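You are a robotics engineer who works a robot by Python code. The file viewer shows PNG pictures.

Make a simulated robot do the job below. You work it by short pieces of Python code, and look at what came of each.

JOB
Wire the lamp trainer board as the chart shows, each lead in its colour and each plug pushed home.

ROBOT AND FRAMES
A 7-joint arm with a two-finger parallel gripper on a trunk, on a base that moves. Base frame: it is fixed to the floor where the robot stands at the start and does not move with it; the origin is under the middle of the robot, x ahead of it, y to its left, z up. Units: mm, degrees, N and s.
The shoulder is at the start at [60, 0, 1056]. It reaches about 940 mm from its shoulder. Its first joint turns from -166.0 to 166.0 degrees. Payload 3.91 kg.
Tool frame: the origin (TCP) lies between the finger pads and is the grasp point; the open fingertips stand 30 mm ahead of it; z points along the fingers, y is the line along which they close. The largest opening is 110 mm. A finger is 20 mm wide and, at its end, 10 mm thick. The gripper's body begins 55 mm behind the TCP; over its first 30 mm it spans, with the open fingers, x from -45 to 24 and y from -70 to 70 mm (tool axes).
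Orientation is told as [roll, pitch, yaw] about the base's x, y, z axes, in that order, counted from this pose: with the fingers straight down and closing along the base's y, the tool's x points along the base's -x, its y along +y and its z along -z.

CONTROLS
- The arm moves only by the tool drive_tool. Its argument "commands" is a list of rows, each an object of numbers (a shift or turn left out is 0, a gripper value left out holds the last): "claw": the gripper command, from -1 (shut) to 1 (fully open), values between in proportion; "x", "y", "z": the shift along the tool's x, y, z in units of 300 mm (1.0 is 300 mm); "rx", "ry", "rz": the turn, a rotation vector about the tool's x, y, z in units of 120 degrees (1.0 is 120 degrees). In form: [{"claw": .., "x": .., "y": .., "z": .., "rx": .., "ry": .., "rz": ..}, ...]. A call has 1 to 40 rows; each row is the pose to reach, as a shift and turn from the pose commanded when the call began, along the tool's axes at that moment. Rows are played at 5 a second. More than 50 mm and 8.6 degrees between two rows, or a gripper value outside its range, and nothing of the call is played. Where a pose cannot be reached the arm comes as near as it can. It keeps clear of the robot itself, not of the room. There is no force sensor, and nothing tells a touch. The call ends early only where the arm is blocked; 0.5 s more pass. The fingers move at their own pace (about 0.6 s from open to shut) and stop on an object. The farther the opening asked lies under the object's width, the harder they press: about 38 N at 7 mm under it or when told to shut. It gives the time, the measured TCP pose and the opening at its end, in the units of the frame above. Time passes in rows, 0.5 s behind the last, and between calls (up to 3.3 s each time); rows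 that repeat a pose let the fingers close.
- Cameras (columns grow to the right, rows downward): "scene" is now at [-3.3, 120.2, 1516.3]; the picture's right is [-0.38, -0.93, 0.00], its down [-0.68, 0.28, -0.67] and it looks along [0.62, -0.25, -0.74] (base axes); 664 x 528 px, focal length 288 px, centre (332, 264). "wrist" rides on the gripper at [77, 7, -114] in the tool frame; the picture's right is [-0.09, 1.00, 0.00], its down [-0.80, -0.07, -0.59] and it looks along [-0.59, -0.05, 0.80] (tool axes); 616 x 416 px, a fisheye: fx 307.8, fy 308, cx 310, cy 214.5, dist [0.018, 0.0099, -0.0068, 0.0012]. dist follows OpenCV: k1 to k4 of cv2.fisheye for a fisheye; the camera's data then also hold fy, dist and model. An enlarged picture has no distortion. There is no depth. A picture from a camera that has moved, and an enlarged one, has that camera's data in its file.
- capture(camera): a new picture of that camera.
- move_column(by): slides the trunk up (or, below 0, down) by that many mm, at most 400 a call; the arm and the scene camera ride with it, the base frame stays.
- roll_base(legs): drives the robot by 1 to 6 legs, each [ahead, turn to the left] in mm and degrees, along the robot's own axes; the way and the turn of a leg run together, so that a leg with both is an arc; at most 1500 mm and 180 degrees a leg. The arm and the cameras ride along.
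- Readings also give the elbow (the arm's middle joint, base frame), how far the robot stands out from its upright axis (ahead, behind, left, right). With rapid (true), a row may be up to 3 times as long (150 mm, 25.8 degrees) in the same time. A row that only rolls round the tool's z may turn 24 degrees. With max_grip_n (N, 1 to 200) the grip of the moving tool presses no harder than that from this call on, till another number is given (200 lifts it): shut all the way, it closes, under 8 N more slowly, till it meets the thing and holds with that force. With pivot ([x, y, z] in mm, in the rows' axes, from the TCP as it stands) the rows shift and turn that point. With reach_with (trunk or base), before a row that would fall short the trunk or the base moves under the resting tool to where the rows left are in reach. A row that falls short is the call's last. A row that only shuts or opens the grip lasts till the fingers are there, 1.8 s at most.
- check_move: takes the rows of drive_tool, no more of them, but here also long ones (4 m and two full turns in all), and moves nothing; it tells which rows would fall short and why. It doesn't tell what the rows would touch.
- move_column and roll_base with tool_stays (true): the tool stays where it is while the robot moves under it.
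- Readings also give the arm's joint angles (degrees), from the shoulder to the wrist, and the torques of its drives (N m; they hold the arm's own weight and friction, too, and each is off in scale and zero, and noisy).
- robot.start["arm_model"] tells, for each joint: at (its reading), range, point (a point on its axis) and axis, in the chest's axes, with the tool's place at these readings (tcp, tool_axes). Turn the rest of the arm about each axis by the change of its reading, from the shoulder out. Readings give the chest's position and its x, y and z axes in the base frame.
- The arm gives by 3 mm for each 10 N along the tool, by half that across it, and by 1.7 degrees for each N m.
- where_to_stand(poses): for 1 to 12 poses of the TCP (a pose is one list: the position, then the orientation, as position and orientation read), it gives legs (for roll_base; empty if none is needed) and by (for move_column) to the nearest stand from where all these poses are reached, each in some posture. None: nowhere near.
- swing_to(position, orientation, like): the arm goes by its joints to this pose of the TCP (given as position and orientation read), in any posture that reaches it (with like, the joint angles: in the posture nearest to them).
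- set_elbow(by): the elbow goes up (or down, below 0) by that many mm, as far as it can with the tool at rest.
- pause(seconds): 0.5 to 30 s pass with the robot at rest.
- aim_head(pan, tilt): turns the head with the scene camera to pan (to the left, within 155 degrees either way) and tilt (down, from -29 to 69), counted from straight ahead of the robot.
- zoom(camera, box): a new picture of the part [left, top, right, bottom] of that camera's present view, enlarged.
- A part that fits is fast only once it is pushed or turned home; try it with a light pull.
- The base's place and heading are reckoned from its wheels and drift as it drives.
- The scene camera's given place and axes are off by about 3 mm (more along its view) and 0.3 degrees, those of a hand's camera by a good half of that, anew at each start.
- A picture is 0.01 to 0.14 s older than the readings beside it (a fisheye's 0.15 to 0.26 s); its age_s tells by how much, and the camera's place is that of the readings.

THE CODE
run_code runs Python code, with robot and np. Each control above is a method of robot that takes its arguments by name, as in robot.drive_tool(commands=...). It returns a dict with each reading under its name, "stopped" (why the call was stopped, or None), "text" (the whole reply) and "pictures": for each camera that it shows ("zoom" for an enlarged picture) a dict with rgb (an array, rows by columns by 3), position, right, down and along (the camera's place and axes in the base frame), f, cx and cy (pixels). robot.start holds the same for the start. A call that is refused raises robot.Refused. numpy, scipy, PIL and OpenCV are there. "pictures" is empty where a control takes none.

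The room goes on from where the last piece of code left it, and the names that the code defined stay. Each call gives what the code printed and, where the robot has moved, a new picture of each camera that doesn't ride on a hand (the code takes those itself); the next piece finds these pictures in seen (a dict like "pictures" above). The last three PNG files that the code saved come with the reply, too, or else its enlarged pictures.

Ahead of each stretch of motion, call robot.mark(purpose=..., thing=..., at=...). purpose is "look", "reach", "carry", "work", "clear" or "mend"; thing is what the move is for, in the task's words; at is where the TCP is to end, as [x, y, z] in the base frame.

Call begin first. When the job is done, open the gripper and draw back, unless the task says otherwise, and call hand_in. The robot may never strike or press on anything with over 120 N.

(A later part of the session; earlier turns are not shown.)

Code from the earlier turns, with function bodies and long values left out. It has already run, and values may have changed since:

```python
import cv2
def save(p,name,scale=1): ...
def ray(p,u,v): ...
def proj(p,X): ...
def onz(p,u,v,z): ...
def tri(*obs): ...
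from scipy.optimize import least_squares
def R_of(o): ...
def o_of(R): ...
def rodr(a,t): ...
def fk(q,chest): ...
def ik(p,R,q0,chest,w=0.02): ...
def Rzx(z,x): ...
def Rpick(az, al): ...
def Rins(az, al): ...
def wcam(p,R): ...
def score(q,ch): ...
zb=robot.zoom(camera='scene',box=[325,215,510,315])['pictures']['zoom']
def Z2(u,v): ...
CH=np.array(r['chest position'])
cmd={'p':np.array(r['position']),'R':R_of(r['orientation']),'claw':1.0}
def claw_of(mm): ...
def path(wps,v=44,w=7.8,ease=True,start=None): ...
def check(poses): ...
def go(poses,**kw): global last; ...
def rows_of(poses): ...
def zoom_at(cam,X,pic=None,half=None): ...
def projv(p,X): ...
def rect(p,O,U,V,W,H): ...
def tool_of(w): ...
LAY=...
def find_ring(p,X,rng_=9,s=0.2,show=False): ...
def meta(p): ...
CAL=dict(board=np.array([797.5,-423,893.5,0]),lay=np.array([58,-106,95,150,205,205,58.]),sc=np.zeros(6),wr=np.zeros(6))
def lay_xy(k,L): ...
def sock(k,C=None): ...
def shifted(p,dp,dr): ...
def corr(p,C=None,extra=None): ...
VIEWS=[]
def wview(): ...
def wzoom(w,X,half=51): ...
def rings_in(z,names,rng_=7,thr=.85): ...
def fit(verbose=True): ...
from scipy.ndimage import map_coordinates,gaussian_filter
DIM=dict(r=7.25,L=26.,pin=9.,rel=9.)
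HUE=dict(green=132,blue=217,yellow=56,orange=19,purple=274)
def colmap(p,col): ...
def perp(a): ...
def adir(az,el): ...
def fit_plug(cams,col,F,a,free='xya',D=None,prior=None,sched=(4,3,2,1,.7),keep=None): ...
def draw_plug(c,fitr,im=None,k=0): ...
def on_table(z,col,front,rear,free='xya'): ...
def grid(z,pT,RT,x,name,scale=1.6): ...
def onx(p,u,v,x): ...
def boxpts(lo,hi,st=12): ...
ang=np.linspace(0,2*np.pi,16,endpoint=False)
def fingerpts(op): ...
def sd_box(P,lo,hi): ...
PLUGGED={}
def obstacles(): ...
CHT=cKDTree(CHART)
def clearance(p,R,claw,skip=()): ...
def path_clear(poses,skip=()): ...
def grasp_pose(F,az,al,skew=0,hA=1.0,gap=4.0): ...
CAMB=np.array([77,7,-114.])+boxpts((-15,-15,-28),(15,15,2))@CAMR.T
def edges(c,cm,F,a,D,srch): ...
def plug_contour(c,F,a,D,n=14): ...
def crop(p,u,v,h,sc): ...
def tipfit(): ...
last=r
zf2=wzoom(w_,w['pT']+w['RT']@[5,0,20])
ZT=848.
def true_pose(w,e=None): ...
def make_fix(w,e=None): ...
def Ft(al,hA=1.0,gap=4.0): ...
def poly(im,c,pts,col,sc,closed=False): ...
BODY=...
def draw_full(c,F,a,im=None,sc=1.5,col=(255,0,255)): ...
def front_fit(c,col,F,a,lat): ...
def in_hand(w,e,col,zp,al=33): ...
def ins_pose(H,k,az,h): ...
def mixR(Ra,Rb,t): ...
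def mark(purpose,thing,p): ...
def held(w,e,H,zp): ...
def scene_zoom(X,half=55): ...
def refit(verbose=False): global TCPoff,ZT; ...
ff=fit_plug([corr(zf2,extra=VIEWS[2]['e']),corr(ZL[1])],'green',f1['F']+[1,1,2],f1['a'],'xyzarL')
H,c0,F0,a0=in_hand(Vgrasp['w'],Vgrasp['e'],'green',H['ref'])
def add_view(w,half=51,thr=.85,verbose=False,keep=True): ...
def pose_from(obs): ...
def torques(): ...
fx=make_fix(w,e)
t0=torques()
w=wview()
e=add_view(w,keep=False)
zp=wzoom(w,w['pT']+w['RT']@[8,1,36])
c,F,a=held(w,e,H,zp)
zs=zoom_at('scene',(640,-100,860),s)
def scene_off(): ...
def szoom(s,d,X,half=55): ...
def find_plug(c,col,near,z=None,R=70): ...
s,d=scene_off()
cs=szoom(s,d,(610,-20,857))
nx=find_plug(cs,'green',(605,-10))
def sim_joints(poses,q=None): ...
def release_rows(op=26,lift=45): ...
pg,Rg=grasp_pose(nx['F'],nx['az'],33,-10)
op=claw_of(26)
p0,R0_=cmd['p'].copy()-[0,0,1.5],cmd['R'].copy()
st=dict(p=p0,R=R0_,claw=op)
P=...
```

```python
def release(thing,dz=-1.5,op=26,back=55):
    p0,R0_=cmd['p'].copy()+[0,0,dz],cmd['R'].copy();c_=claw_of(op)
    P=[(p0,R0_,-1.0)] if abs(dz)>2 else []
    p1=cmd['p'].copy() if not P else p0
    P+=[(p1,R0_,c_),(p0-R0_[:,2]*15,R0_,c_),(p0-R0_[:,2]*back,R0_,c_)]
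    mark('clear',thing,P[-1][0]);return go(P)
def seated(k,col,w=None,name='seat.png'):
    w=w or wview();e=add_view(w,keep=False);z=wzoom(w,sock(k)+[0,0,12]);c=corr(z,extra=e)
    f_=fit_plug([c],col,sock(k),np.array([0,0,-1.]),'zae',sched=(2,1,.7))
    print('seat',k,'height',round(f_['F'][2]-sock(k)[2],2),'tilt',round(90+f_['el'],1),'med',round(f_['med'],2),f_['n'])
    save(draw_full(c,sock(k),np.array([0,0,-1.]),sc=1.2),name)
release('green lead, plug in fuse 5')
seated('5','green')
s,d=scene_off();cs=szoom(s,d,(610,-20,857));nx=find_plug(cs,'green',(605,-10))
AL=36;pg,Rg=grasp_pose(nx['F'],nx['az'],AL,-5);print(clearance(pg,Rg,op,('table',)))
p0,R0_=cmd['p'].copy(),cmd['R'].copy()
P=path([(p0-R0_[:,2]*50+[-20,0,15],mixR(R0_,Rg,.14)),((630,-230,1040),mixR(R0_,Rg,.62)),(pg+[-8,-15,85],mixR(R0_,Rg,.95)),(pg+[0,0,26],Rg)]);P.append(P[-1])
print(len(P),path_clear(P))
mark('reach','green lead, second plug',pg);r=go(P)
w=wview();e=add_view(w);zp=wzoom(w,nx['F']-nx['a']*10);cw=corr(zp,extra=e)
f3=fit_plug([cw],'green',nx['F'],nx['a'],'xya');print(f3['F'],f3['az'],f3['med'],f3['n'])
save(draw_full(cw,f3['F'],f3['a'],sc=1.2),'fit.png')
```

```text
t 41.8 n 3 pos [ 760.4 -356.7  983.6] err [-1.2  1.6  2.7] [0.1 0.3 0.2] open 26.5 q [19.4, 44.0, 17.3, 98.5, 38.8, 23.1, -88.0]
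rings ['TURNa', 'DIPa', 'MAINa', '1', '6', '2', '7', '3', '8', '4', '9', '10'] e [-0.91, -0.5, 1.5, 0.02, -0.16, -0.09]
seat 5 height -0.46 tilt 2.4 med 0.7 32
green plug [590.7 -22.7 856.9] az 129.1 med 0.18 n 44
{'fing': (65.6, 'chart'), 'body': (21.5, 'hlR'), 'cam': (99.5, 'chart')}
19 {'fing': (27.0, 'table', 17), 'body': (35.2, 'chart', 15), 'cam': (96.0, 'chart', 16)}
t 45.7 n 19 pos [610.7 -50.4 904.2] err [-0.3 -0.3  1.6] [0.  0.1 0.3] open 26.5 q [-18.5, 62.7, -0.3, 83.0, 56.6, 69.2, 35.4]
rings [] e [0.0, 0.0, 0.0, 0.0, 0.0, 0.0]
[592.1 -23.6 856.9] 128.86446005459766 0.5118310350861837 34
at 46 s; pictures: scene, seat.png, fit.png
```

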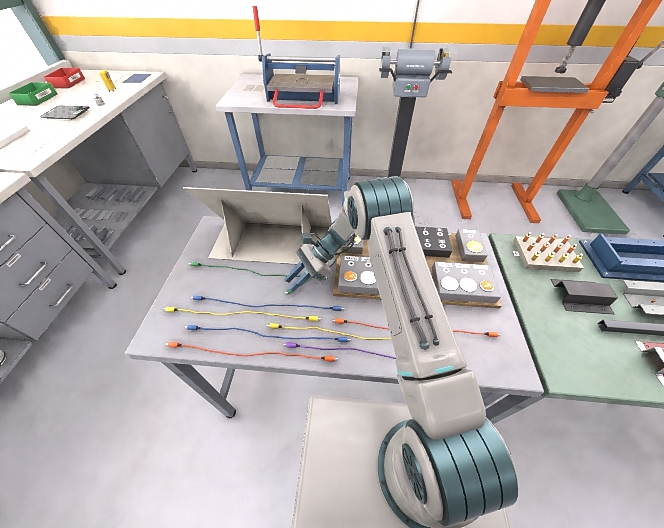

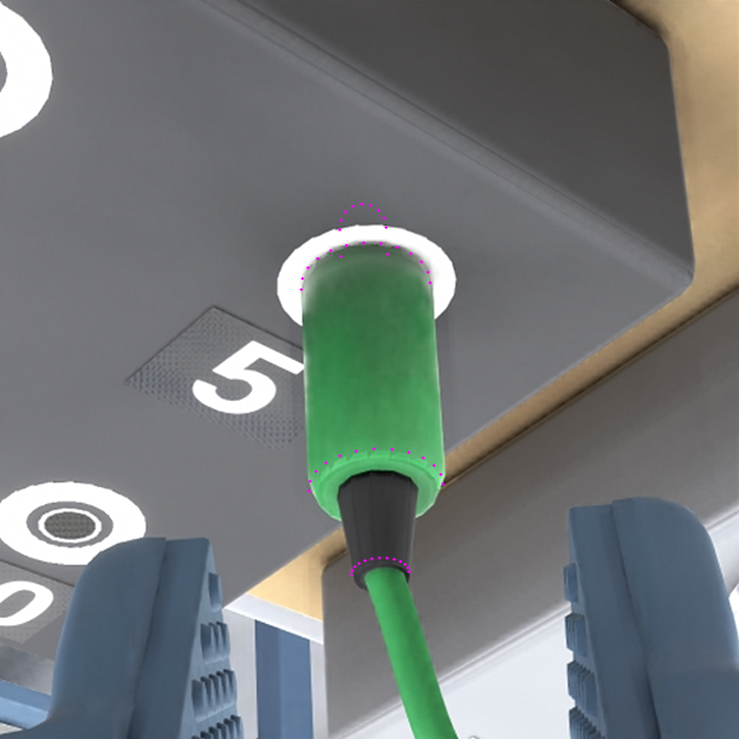

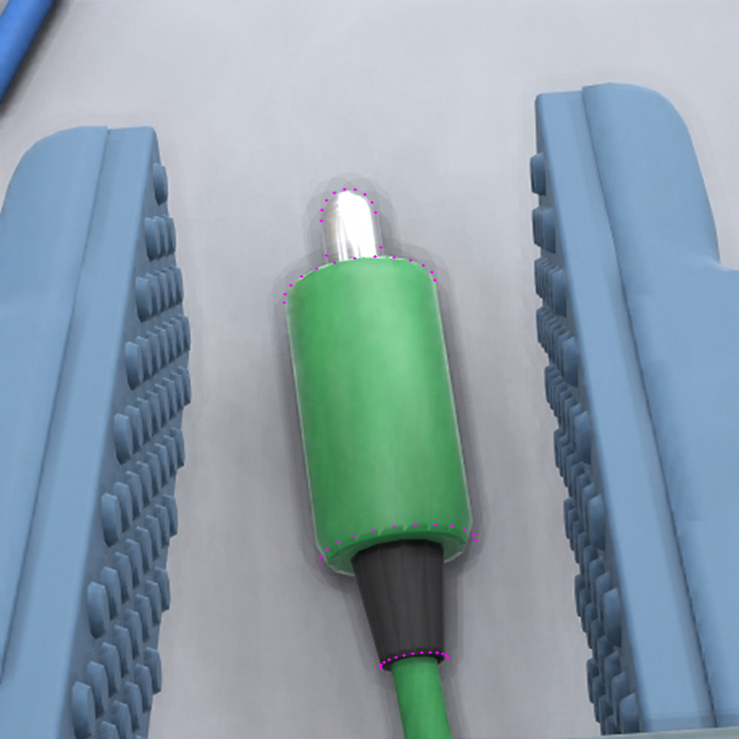

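```python
f5=fit_plug([cw],'green',f3['F'],f3['a'],'xyzae',D=dict(DIM,r=6.81));print(f5['F'],f5['az'],f5['el'],f5['med'],f5['n'])
def descend_grasp(w,e,f_,al,sk=0,hA=-1.0,op=None,shift=0):
    fx=make_fix(w,e);pg,Rg=grasp_pose(f_['F'],f_['az'],al,sk);op=cmd['claw'] if op is None else op
    pg=pg+Rg[:,1]*shift;t0=torques()
    P=[(*fx(pg+[0,0,h],Rg),op) for h in (13,4,hA-1.0)]
    P.append((P[-1][0],P[-1][1],-1.0))
    r=go(P);print('torque change',torques()-t0);return r
r=descend_grasp(w,e,f3,AL,-5)
w=wview();e=add_view(w,keep=False);zp=wzoom(w,w['pT']+w['RT']@[0,1,28])
H,c,F,a=in_hand(w,e,'green',zp,AL);save(draw_full(c,F,a),'fit.png')
```

```text
[591.7 -22.9 854.3] 128.6320849902789 -5.5232150957921435 0.3919240578665979 36
cmd-true [-0.5  -0.08 -2.22] [ 0.09 -0.   -0.21]
t 47.2 n 4 pos [610.6 -53.  875.9] err [-1.2 -1.8  3.5] [0.4 0.3 0.3] open 12.4 q [-17.8, 66.2, 0.3, 81.3, 57.2, 68.2, 33.9]
torque change [ 0.6  3.5 -0.9  0.3 -0.5 -1.4 -0. ]
rings [] e [0.0, 0.0, 0.0, 0.0, 0.0, 0.0]
in hand [ 5.21 -0.5  41.12] al 35.49 gap 6.27 axis over A 5.92 med 0.28
at 47 s; pictures: scene, fit.png
```

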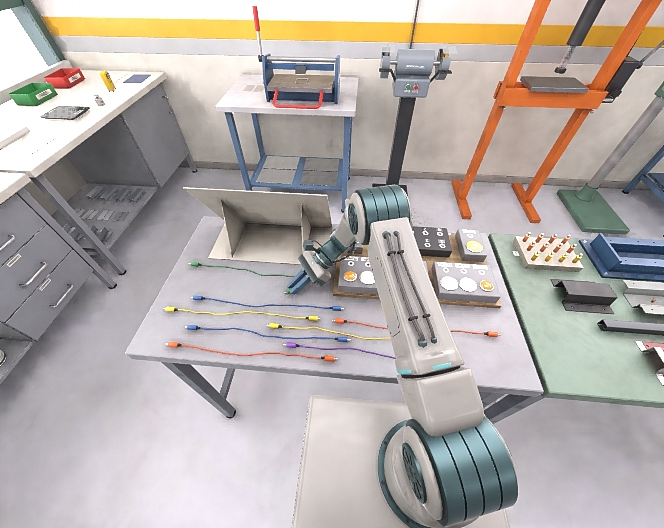

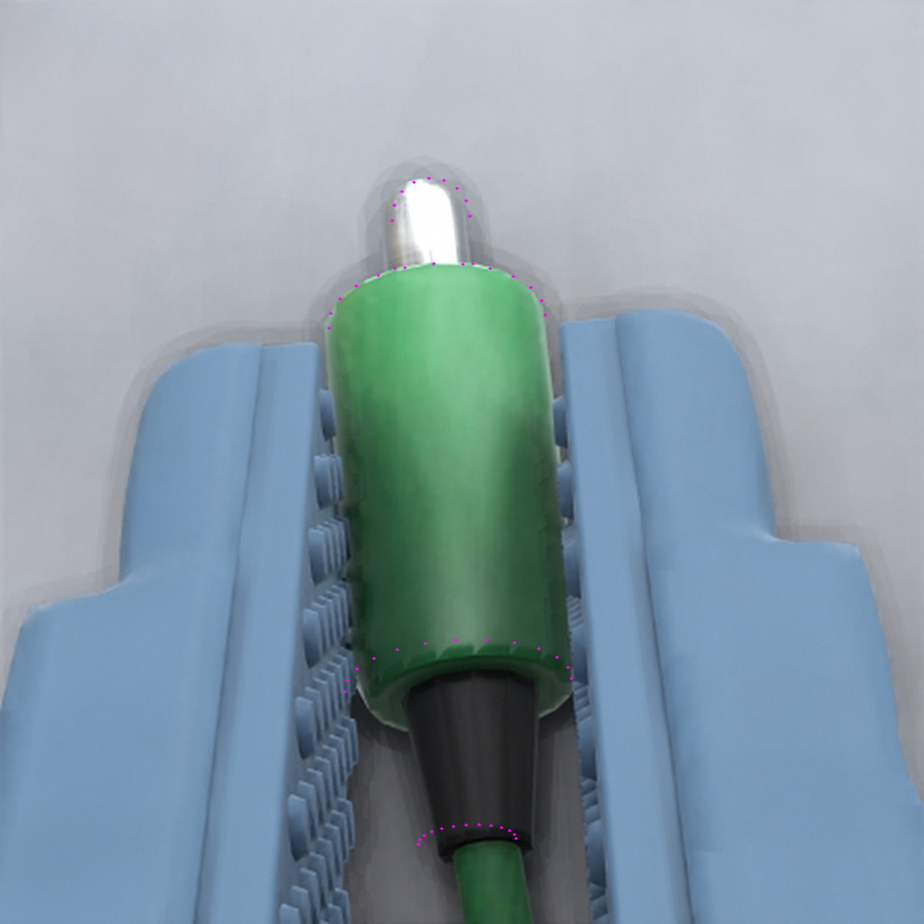

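```python
HD=dict(rf=6.8,Lb=25.9,rb=4.2,Le=35.5,re=2.0)
def hand_pts(c,F,a,HD):
    v=c['position']-F;e1=v-a*(v@a);e1/=np.linalg.norm(e1);e2=np.cross(a,e1);P=[];N=[];T=[]
    for typ,(l,r_,span,n_,sg) in enumerate(((0,HD['rf'],62,15,1),(HD['Lb'],HD['rb'],82,15,-1),(HD['Le'],HD['re'],45,5,1))):
        for t in np.radians(np.linspace(-span,span,n_)):
            P.append(F-a*l+r_*(np.cos(t)*e1+np.sin(t)*e2));N.append(a*sg);T.append(typ)
    return np.array(P),np.array(N),np.array(T)
def hand_edges(c,cm,F,a,HD,srch):
    P,N,T=hand_pts(c,F,a,HD);uv=np.array(projv(c,P)).T;n=np.array(projv(c,P+N*.5)).T-uv
    for k in range(3):
        idx=np.where(T==k)[0];tg=np.gradient(uv[idx],axis=0);nn=np.c_[tg[:,1],-tg[:,0]];n[idx]=nn*np.sign((nn*n[idx]).sum(1)[len(idx)//2])
    n/=np.linalg.norm(n,axis=1)[:,None];K=srch*c['f']/np.linalg.norm(F-c['position']);s_=np.arange(-K,K+.01,.25)
    pts=uv[:,None]+n[:,None]*s_[None,:,None];val=map_coordinates(cm,[pts[...,1],pts[...,0]],order=1,mode='nearest')
    g=-np.gradient(val,axis=1)*4;i=g.argmax(1);gm=g.max(1);H_,W_=cm.shape
    ok=(gm>.012)&(i>0)&(i<len(s_)-1)&(uv[:,1]<H_-3)
    off=np.array([(lambda w_,ss:(w_*ss).sum()/max(w_.sum(),1e-9))(np.clip(g[k,max(0,i[k]-8):i[k]+9]-gm[k]*.5,0,None),s_[max(0,i[k]-8):i[k]+9]) for k in range(len(P))])
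    return uv+n*off[:,None],n,ok
def satmap(c,col):
    im=gaussian_filter(c['rgb'].astype('f4')/255,(.8,.8,0));hsv=cv2.cvtColor(im,cv2.COLOR_RGB2HSV)
    dh=np.abs((hsv[...,0]-HUE[col]+180)%360-180);return (im.max(2)-im.min(2))/(im.max(2)+.15)*np.clip((36-dh)/12,0,1)
def hand_fit(c,col,model,x0,sig,sched=(3,2,1,.6)):
    cm=satmap(c,col);x=np.array(x0,float)
    for srch in sched:
        t,n,ok=hand_edges(c,cm,*model(x),srch)
        def f(y): return np.r_[(((np.array(projv(c,hand_pts(c,*model(y))[0])).T-t)*n).sum(1))[ok],(y-np.array(x0))/sig]
        s_=least_squares(f,x,loss='cauchy',f_scale=max(1,srch*2));x=s_.x
    return x,float(np.median(np.abs(s_.fun[:ok.sum()]))),(t,ok)
cA=corr(zf2,extra=VIEWS[2]['e']);cG=corr(VIEWS[3]['obs'][0][0],extra=VIEWS[3]['e'])
for nm,c_,F_,a_ in (('flat',cA,ff['F'],ff['a']),('held1',c0,F0,a0)):
    lat=np.cross(a_,[0,0,1.])
    x,med,_=hand_fit(c_,'green',lambda x:(F_+a_*x[0]+lat*x[1],(a_+lat*np.radians(x[2]))/np.linalg.norm(a_+lat*np.radians(x[2])),dict(rf=6.8,Lb=x[3],rb=x[4],Le=x[5],re=2.)),[0,0,0,26,4.2,35.7],np.array([5,5,5,5,5,5.]))
    print(nm,np.round(x,2).tolist(),med)
```

```text
flat [-0.03, -0.13, -0.06, 25.86, 3.99, 35.7] 0.294310886416398
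held1 [0.0, -0.05, -0.6, 26.21, 4.12, 36.12] 0.2504231561353542
at 47 s; pictures: none, as the robot has not moved
```

```python
HD=dict(rf=6.8,Lb=26.0,rb=4.05,Le=35.9,re=2.0)
def in_hand(w,e,col,zp,al,overA=6.7):
    pT,RT=true_pose(w,e);c=corr(zp,extra=e)
    a=np.cross(RT[:,1],[0,0,1.]);a/=np.linalg.norm(a);a*=np.sign(a@RT[:,2]);lat=np.cross([0,0,1.],a);lat*=np.sign(lat@RT[:,1])
    F=pT+RT@Ft(al)[0];Az=(pT+RT@[-10,0,30])[2]
    F[2]=ZT+7.5 if overA is None else Az+overA
    def model(x):
        aa=a+lat*np.radians(x[2])-np.array([0,0,np.radians(x[3])]);return F+a*x[0]+lat*x[1],aa/np.linalg.norm(aa),HD
    F1,_=front_fit(c,col,F,a,lat)
    x,med,_=hand_fit(c,col,model,[(F1-F)@a,0,0,0],np.array([5,2,3,2.]));F,a,_=model(x)
    H=dict(F=RT.T@(F-pT),a=RT.T@a,col=col,ref=zp)
    with np.printoptions(precision=2): print('in hand',H['F'],'al',round(np.degrees(np.arctan2(H['a'][0],H['a'][2])),2),'gap',round(H['a']@(H['F']-[10,0,30]),2),'A over table',round(Az-ZT,2),'yaw,tilt',x[2:],'med',round(med,2))
    return H,c,F,a
def held(w,e,H,zp):
    """the held plug now; it may have pivoted between the pads or slid"""
    pT,RT=true_pose(w,e);c=corr(zp,extra=e);F=pT+RT@H['F'];a=RT@H['a'];lat=RT[:,1];n=np.cross(lat,a);G_=F-a*15
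    def model(x):
        aa=a+lat*np.radians(x[2])+n*np.radians(x[3]);aa/=np.linalg.norm(aa);return G_+a*x[0]+lat*x[1]+aa*15,aa,HD
    x,med,_=hand_fit(c,H['col'],model,[0,0,0,0],np.array([2,1,2,.7]),sched=(2,1,.6));F2,a2,_=model(x)
    with np.printoptions(precision=2): print('slip along,side,yaw,pivot',x,'med',round(med,2),'axis',a2)
    return c,F2,a2
def draw_full(c,F,a,im=None,sc=1.5,col=(255,0,255)):
    im=cv2.resize(c['rgb'],None,fx=sc,fy=sc,interpolation=cv2.INTER_CUBIC) if im is None else im
    v=c['position']-F;e1=v-a*(v@a);e1/=np.linalg.norm(e1);e2=np.cross(a,e1)
    def dot(X):
        uv=(proj(c,X)+.5)*sc-.5;cv2.circle(im,(int(round(uv[0]*16)),int(round(uv[1]*16))),14,col,-1,cv2.LINE_AA,4)
    for X in hand_pts(c,F,a,HD)[0]: dot(X)
    for s_ in (1,-1):
        for l in (1,8,16,24): dot(F-a*l+s_*6.85*e2)
    vv=v/np.linalg.norm(v);up=a-vv*(a@vv);up/=np.linalg.norm(up);C=F+a*(DIM['pin']-2.5)
    for t in np.linspace(-np.pi/2,np.pi/2,9): dot(C+2.5*(np.cos(t)*up+np.sin(t)*e2))
    return im
H,c,F,a=in_hand(w,e,'green',zp,AL);save(draw_full(c,F,a,sc=1.2),'fit.png')
for az in (20,35,45):
    ph,Rh=ins_pose(H,'FOGa',az,0);print(az,clearance(ph,Rh,claw_of(26)),ik(ph,Rh,np.array([10,55,17,80,38,20,-80.]),CH))
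```

```text
in hand [ 5.48 -0.69 40.17] al 33.33 gap 6.03 A over table 0.98 yaw,tilt [-2.13  2.16] med 0.35
20 {'fing': (1.9, 'flensR'), 'body': (31.2, 'chart'), 'cam': (73.8, 'hlR')} (array([-12.1,  54.4,  -3.4,  83.4,  46. ,  13.3, -50.8]), np.float64(0.011422816041295967))
35 {'fing': (-1.1, 'flensR'), 'body': (41.3, 'plug5'), 'cam': (63.1, 'plug5')} (array([ -3.1,  56.1,   6.2,  79.9,  39.2,  19.7, -63.5]), np.float64(0.005638204475611639))
45 {'fing': (-3.1, 'flensR'), 'body': (47.3, 'plug5'), 'cam': (49.2, 'plug5')} (array([  0.7,  58.1,   9.9,  76. ,  35. ,  26.2, -70.5]), np.float64(0.004180028035511261))
at 47 s; pictures: fit.png
```

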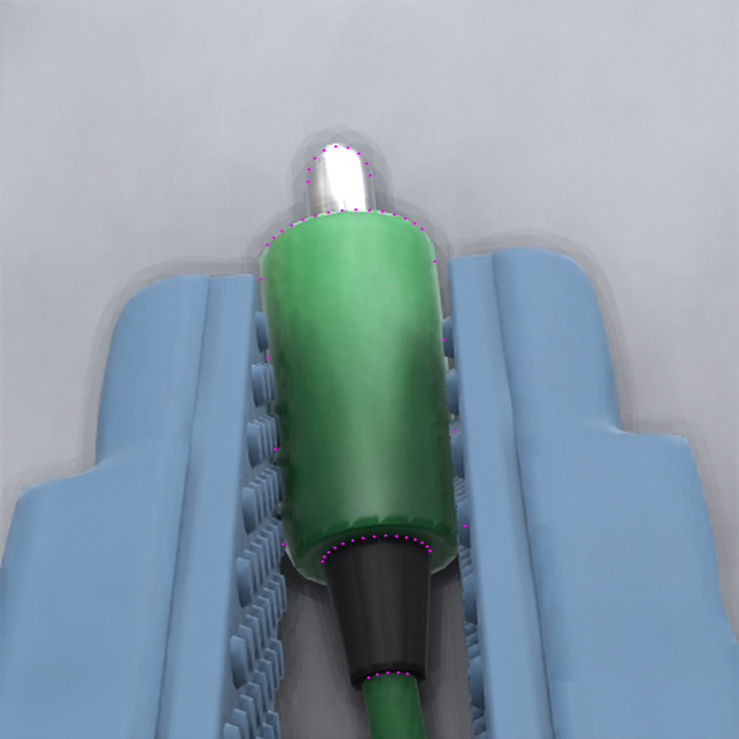

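```python
cb=corr(zb)
for nm,pts in dict(fog=[(141,341),(257,343),(200,298)],turn=[(134,610),(229,612),(182,571)],dip=[(248,619),(373,622),(310,569)],main=[(376,627),(502,630),(437,578)],horn=[(586,637),(742,642),(660,579)]).items():
    print(nm,[onz(cb,*Z2(*p_),904 if nm!='horn' else 910)-CAL['board'][:3] for p_ in pts])
def sd_cyl(P,c,r,z0,z1):
    d=np.c_[np.hypot(P[:,0]-c[0],P[:,1]-c[1])-r,np.maximum(z0-P[:,2],P[:,2]-z1)];return np.linalg.norm(np.maximum(d,0),axis=1)+np.minimum(d.max(1),0)
```

```text
fog [array([ -0. , 232.6,   4.1]), array([  3.6, 177. ,   4.1]), array([ 32.2, 205.7,   4.1])]
turn [array([-163.2,  225.2,    4.1]), array([-160.6,  184.4,    4.1]), array([-139.9,  205.7,    4.1])]
dip [array([-163.7,  176.2,    4.1]), array([-160.5,  122.8,    4.1]), array([-133.7,  150. ,    4.1])]
main [array([-163.1,  121.6,    4.1]), array([-159.8,   68.1,    4.1]), array([-133.8,   94.9,    4.1])]
horn [array([-165. ,   34.2,   10.1]), array([-161.8,  -31. ,   10.1]), array([-130.6,    0.1,   10.1])]
at 47 s; pictures: none, as the robot has not moved
```

```python
LOOSE=[]
def obstacles():
    bx,by,bz=CAL['board'][:3];B_=lambda lo,hi:(lambda W:sd_box(W,lo,hi));C_=lambda x,y,r_,h:(lambda W:sd_cyl(W,(bx+x,by+y),r_,ZT,bz+h))
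    O={'table':B_((352,-718,ZT-30),(928,374,ZT)),'green table':B_((350,-1500,800),(930,-728,857)),'board':B_((bx-204,by-255,ZT),(bx+97,by+255,ZT+14)),
     'hlR':B_((bx-196,by+60,ZT),(bx-74,by+241,bz)),'hlL':B_((bx-196,by-241,ZT),(bx-74,by-60,bz)),'horn':B_((bx-196,by-43,ZT),(bx-74,by+43,bz)),'hornc':C_(-162,0,34,13),'hornk':C_(-162,0,10,22),
     'fuse':B_((bx-25,by-131,ZT),(bx+89,by+131,bz)),'fogR':B_((bx-38,by+169,ZT),(bx+89,by+241,bz)),'fogL':B_((bx-38,by-241,ZT),(bx+89,by-169,bz)),'chartbase':B_((712,-140,ZT),(902,277,ZT+4))}
    for s_ in (1,-1):
        for x,y,r_ in ((2,205,30),(-161,205,22),(-161,150,28),(-161,95,28)): O[f'lens{x},{s_*y}']=C_(x,s_*y,r_,10)
    for k in PLUGGED: x,y=sock(k)[:2]-[bx,by];O['plug'+k]=C_(x,y,7,38)
    for i,X in enumerate(LOOSE): O[f'loose{i}']=(lambda W,X=X:sd_cyl(W,X,15,ZT,ZT+14))
    return O
def clearance(p,R,claw,skip=()):
    out={};O=obstacles()
    for nm,P in (('fing',fingerpts((claw+1)*55 if claw>-.99 else 13)),('body',BODY),('cam',CAMB)):
        W=p+P@R.T;best=(float(CHT.query(W)[0].min())-3,'chart')
        for k,f in O.items():
            if k in skip: continue
            d=float(f(W).min())
            if d<best[0]: best=(d,k)
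        out[nm]=(round(best[0],1),best[1])
    return out
AZ=14;K='FOGa'
print(clearance(*ins_pose(H,K,AZ,0),claw_of(26),('fogR',)))
ph,Rh=ins_pose(H,K,AZ,19)
p0=cmd['p'];R0_=cmd['R']
P=path([(p0+[0,0,30],R0_),(p0+[8,-40,90],mixR(R0_,Rh,.2)),((690,-215,1020),mixR(R0_,Rh,.68)),(ph+[-20,-8,45],mixR(R0_,Rh,.96)),(ph,Rh)],v=38)
P.append(P[-1])
print(len(P),path_clear(P[1:]),check(P));print(sim_joints(P)[::4])
```

```text
{'fing': (10.7, 'lens2,205'), 'body': (26.1, 'chart'), 'cam': (73.8, 'hlR')}
18 {'fing': (21.6, 'lens2,205', 15), 'body': (26.8, 'chart', 15), 'cam': (92.8, 'hlR', 15)} every row is in reach
[[-18.1  63.6   0.1  82.8  57.1  68.3  34.9   0. ]
 [-21.5  47.1  -6.3  92.   44.   60.8  24.1   0. ]
 [-21.   37.1 -10.9  98.6  32.4  47.2   6.7   0. ]
 [-18.   39.8  -9.4  94.2  26.7  28.4 -11.1   0. ]
 [-12.4  52.1  -1.9  84.3  23.9  11.2 -23.8   0. ]]
at 47 s; pictures: scene
```

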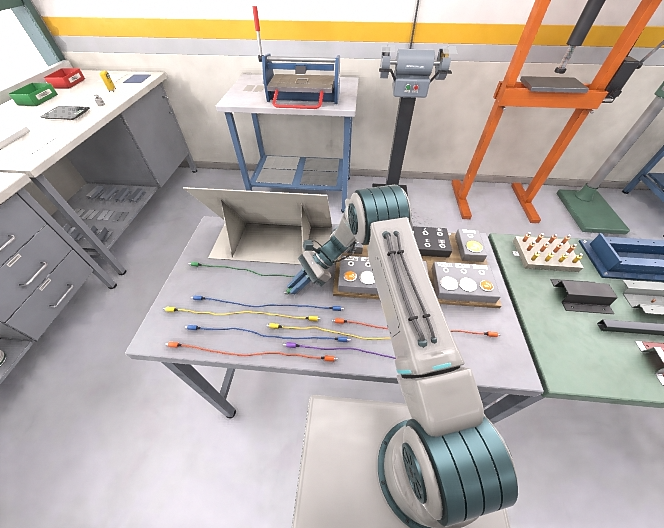

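```python
def overview(name='ov.png',box=(250,185,520,350),sc=1.8):
    save(robot.zoom(camera='scene',box=list(box))['pictures']['zoom'],name,sc)
def look_held(k,keep=False,name='fit.png'):
    global w,e,zp
    w=wview();e=add_view(w,keep=keep);zp=wzoom(w,w['pT']+w['RT']@[5,0,30],half=58)
    c,F,a=held(w,e,H,zp)
    with np.printoptions(precision=2): print('F - socket',F-sock(k),'tip',F+a*DIM['pin']-sock(k))
    im=draw_full(c,F,a,sc=1.2)
    for t in ang:
        uv=(proj(c,sock(k)+9.55*np.array([np.cos(t),np.sin(t),0]))+.5)*1.2-.5;cv2.circle(im,(int(round(uv[0])),int(round(uv[1]))),1,(255,0,0),-1)
    save(np.hstack([im,cv2.resize(w['rgb'][:300],None,fx=im.shape[0]/416,fy=im.shape[0]/416)[:im.shape[0]].tolist() if False else cv2.resize(w['rgb'],(int(616*im.shape[0]/416),im.shape[0]),interpolation=cv2.INTER_CUBIC)]),name)
    return F,a
mark('carry','green lead, plug for right fog',ph);r=go(P)
F,a=look_held(K,keep=True);overview()
```

```text
t 51.1 n 18 pos [ 838.5 -219.9  956.7] err [-0.   2.1  1.3] [0.2 0.2 0.1] open 12.4 q [-12.8, 52.2, -2.1, 84.1, 24.6, 11.6, -24.2]
rings ['FOGa', '10'] e [-0.0, -0.29, -2.23, 0.01, 0.0, 0.0]
slip along,side,yaw,pivot [-0.45  0.25  1.43  0.17] med 0.43 axis [-0.01  0.03 -1.  ]
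F - socket [ 0.52  3.01 19.71] tip [0.42 3.27 9.72]
at 51 s; pictures: scene, fit.png, ov.png
```

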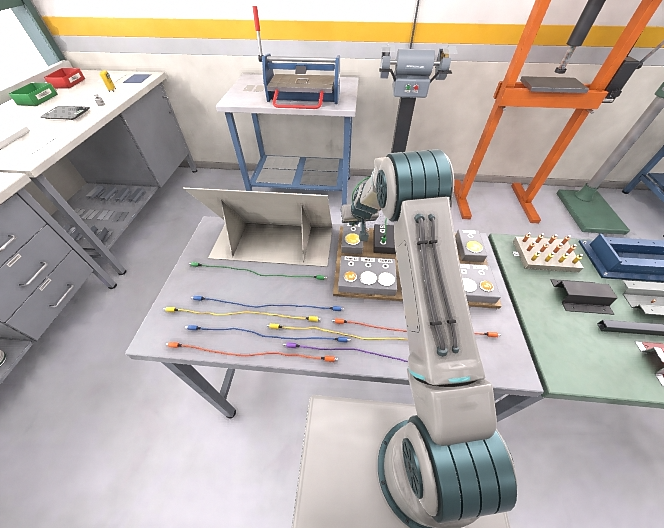

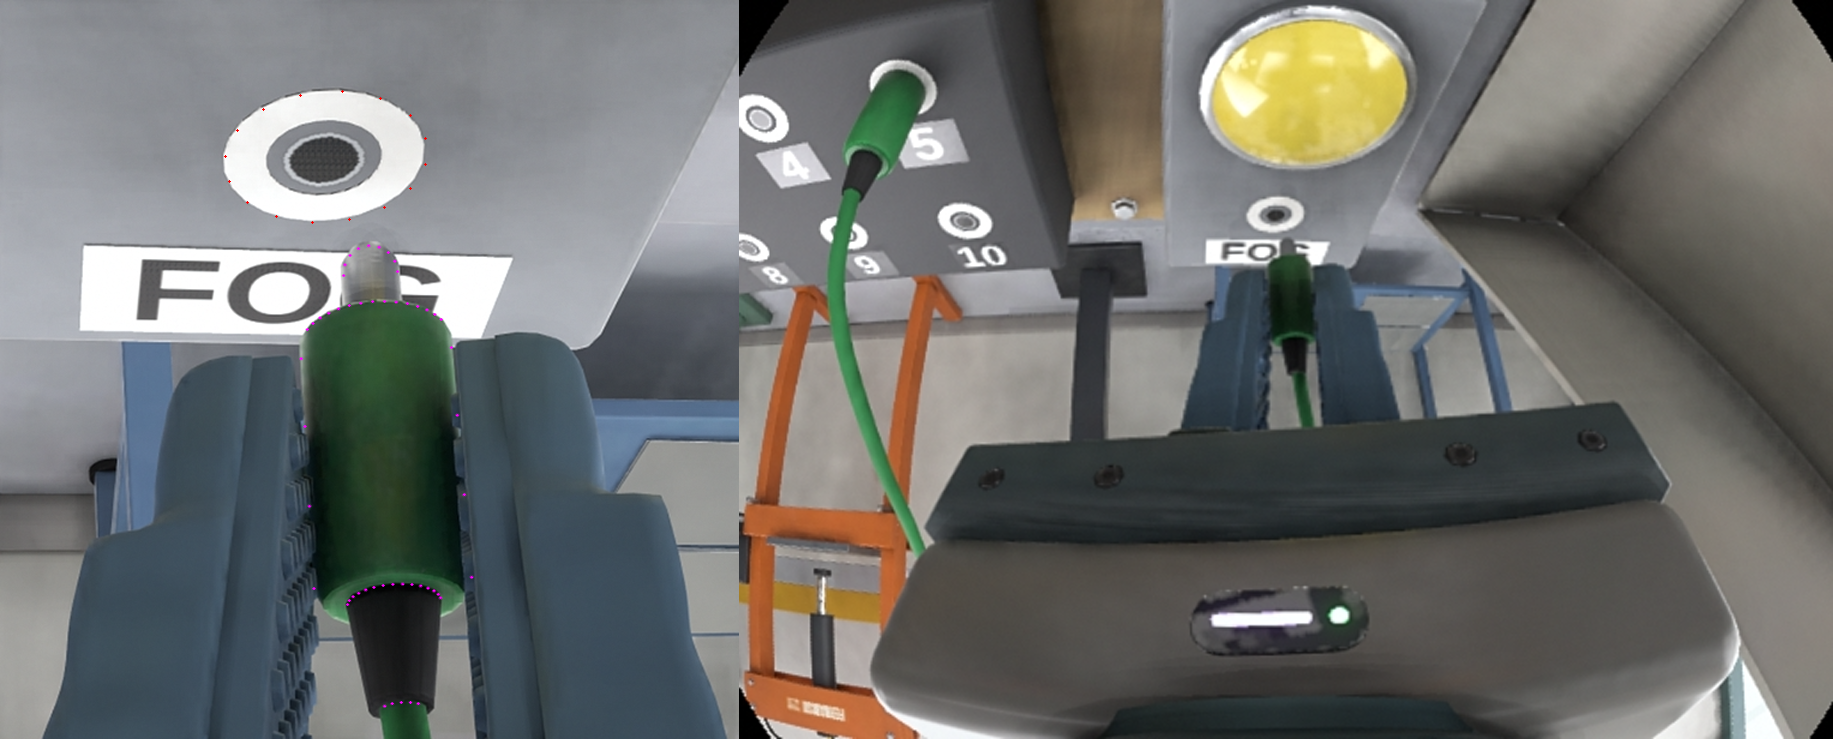

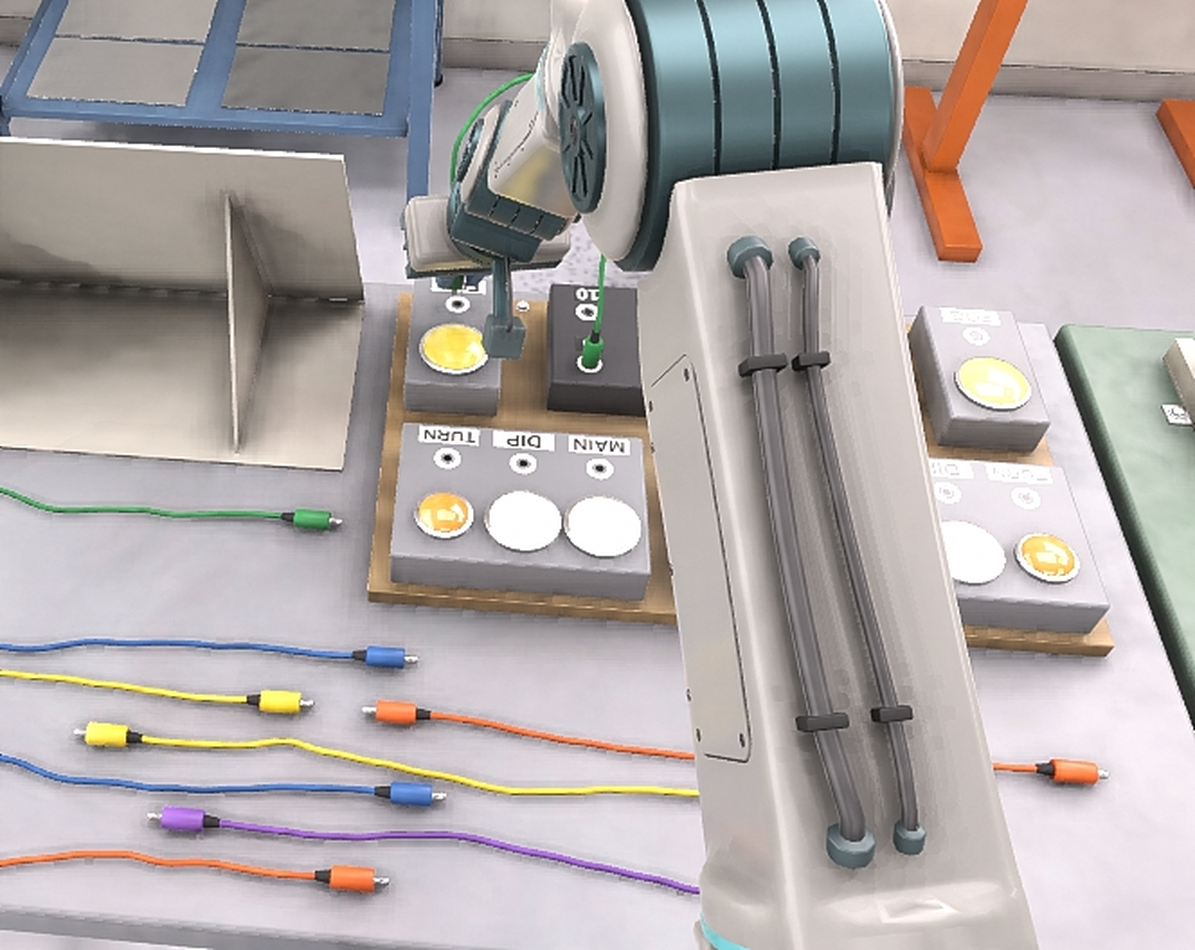

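```python
def pose_from(obs):
    if not obs: return np.zeros(6)
    def f(e):
        rr=[]
        for m,k,uv in obs:
            c=corr(m,extra=e);X=sock(k);rr.append((proj(c,X)-uv)/c['f']*np.linalg.norm(X-c['position'])/.06)
        return np.concatenate(rr+[e/[1.2,1.2,1.2,.1,.1,.1]])
    return least_squares(f,np.zeros(6),loss='soft_l1',f_scale=3).x
def add_view(w,half=51,thr=.84,keep=True):
    c=corr(w);obs=[];done=set()
    for k in LAY:
        if k in done or k in PLUGGED: continue
        X=sock(k)
        if (X-c['position'])@c['along']<20: continue
        u,v=proj(c,X)
        if not(8<u<608 and 8<v<235): continue
        z=wzoom(w,X,half);o=[x for x in rings_in(z,[n for n in LAY if n not in PLUGGED and n not in done],6,thr)];obs+=o;done|={x[1] for x in o}
    e=pose_from(obs);print('rings',[o[1] for o in obs],'e',np.round(e,2).tolist())
    if len(obs)>2 and keep: VIEWS.append(dict(kind='w',obs=obs,w=meta(w),e=e))
    return e
def update_H(F,a):
    pT,RT=true_pose(w,e);H['F']=RT.T@(F-pT);H['a']=RT.T@a
def push(k,az,thing,depth=-9):
    global fx,t0
    fx=make_fix(w,e);t0=torques()
    P=[(*fx(*ins_pose(H,k,az,h)),-1.0) for h in (15,11.5,8,4,-1,-5,depth,depth)]
    mark('work',thing,P[-1][0]);r=go(P);print('torque change',torques()-t0)
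    return look_held(k)
F,a=look_held(K);update_H(F,a)
F,a=push(K,AZ,'green lead, plug into right fog')
```

```text
rings ['FOGa', '4', '10'] e [-0.18, -0.16, -1.9, 0.07, 0.03, 0.05]
slip along,side,yaw,pivot [-0.25  0.19  1.43 -0.01] med 0.35 axis [-0.01  0.03 -1.  ]
F - socket [ 0.08  3.14 20.23] tip [ 0.01  3.42 10.23]
cmd-true [-0.29 -2.42 -0.98] [-0.25 -0.11 -0.04]
t 53.0 n 8 pos [ 837.8 -221.8  935.9] err [-0.4  2.2  9.7] [ 0.3 -1.1  0.1] open 12.4 q [-13.1, 54.1, -2.1, 84.9, 24.0, 7.3, -24.5]
torque change [ 0.5 11.2  0.5  5.5 -0.2  1.4 -0.1]
rings ['10'] e [0.45, 0.91, -0.01, 0.0, -0.0, 0.01]
slip along,side,yaw,pivot [-0.02 -0.03  0.17  0.02] med 0.32 axis [ 0.02  0.   -1.  ]
F - socket [ 0.14 -0.58  0.35] tip [ 0.36 -0.55 -9.65]
at 53 s; pictures: scene, fit.png
```

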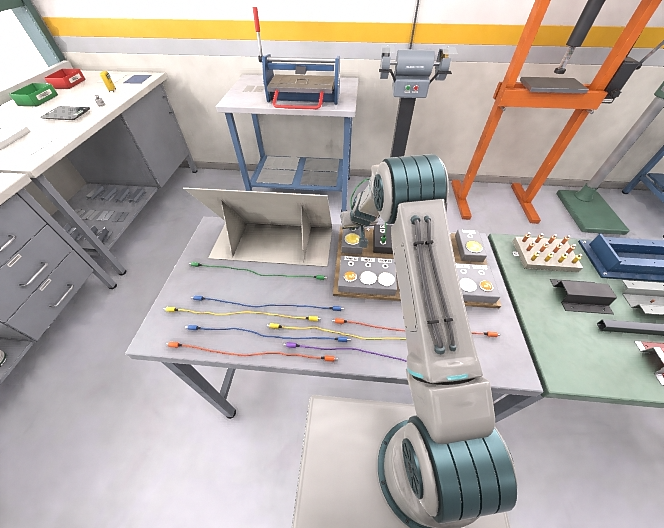

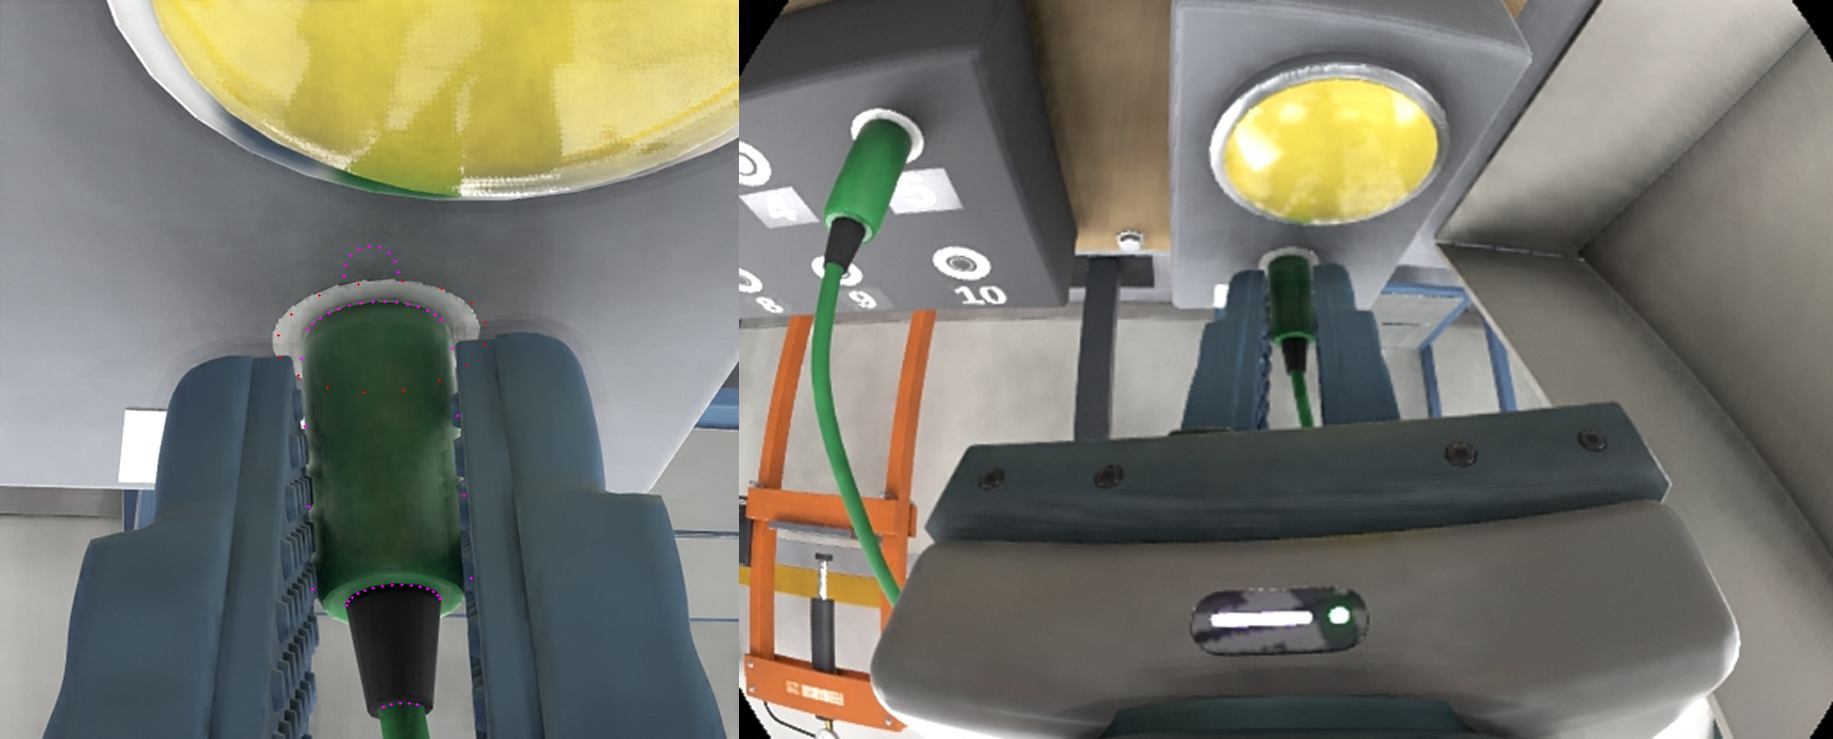

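```python
def tug_release(k,az,thing,op=26,back=55):
    c_=claw_of(op);p1,R1=fx(*ins_pose(H,k,az,3.0));p0,_=fx(*ins_pose(H,k,az,-1));p2,_=fx(*ins_pose(H,k,az,1.5))
    P=[(p0,R1,-1.0),(p1,R1,-1.0),(p1,R1,c_),(p2-R1[:,2]*15,R1,c_),(p2-R1[:,2]*(back-8),R1,c_),(p2-R1[:,2]*back,R1,c_)]
    mark('clear',thing,P[-1][0]);r=go(P);PLUGGED[k]=H['col'];return r
def seated(k,col,name='seat.png'):
    global w,e
    w=wview();e=add_view(w,keep=False);z=wzoom(w,sock(k)+[0,0,14]);c=corr(z,extra=e)
    a=np.array([0,0,-1.]);lat=w['RT'][:,1]
    x,med,_=hand_fit(c,col,lambda x:(sock(k)-a*x[0]+lat*x[1],a,HD),[0,0],np.array([5,2.]),sched=(2,1,.6))
    print('seat',k,'height',round(x[0],2),'side',round(x[1],2),'med',round(med,2))
    im=draw_full(c,sock(k),a,sc=1.0)
    save(np.hstack([im,cv2.resize(w['rgb'],(int(616*616/416),616),interpolation=cv2.INTER_CUBIC)]),name)
tug_release(K,AZ,'green lead, plug in right fog');seated(K,'green');overview()
```

```text
t 55.1 n 6 pos [ 809.8 -230.2  982.3] err [ 0.9  1.5 -0.4] [ 0.  -0.1  0.1] open 26.4 q [-13.5, 45.8, -2.9, 92.4, 23.4, 9.0, -23.9]
rings ['6', '7', '3', '4', '8', '9', '10'] e [0.25, -0.16, -1.69, 0.05, -0.02, 0.03]
seat FOGa height 0.56 side 0.01 med 0.74
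at 55 s; pictures: scene, seat.png, ov.png
```

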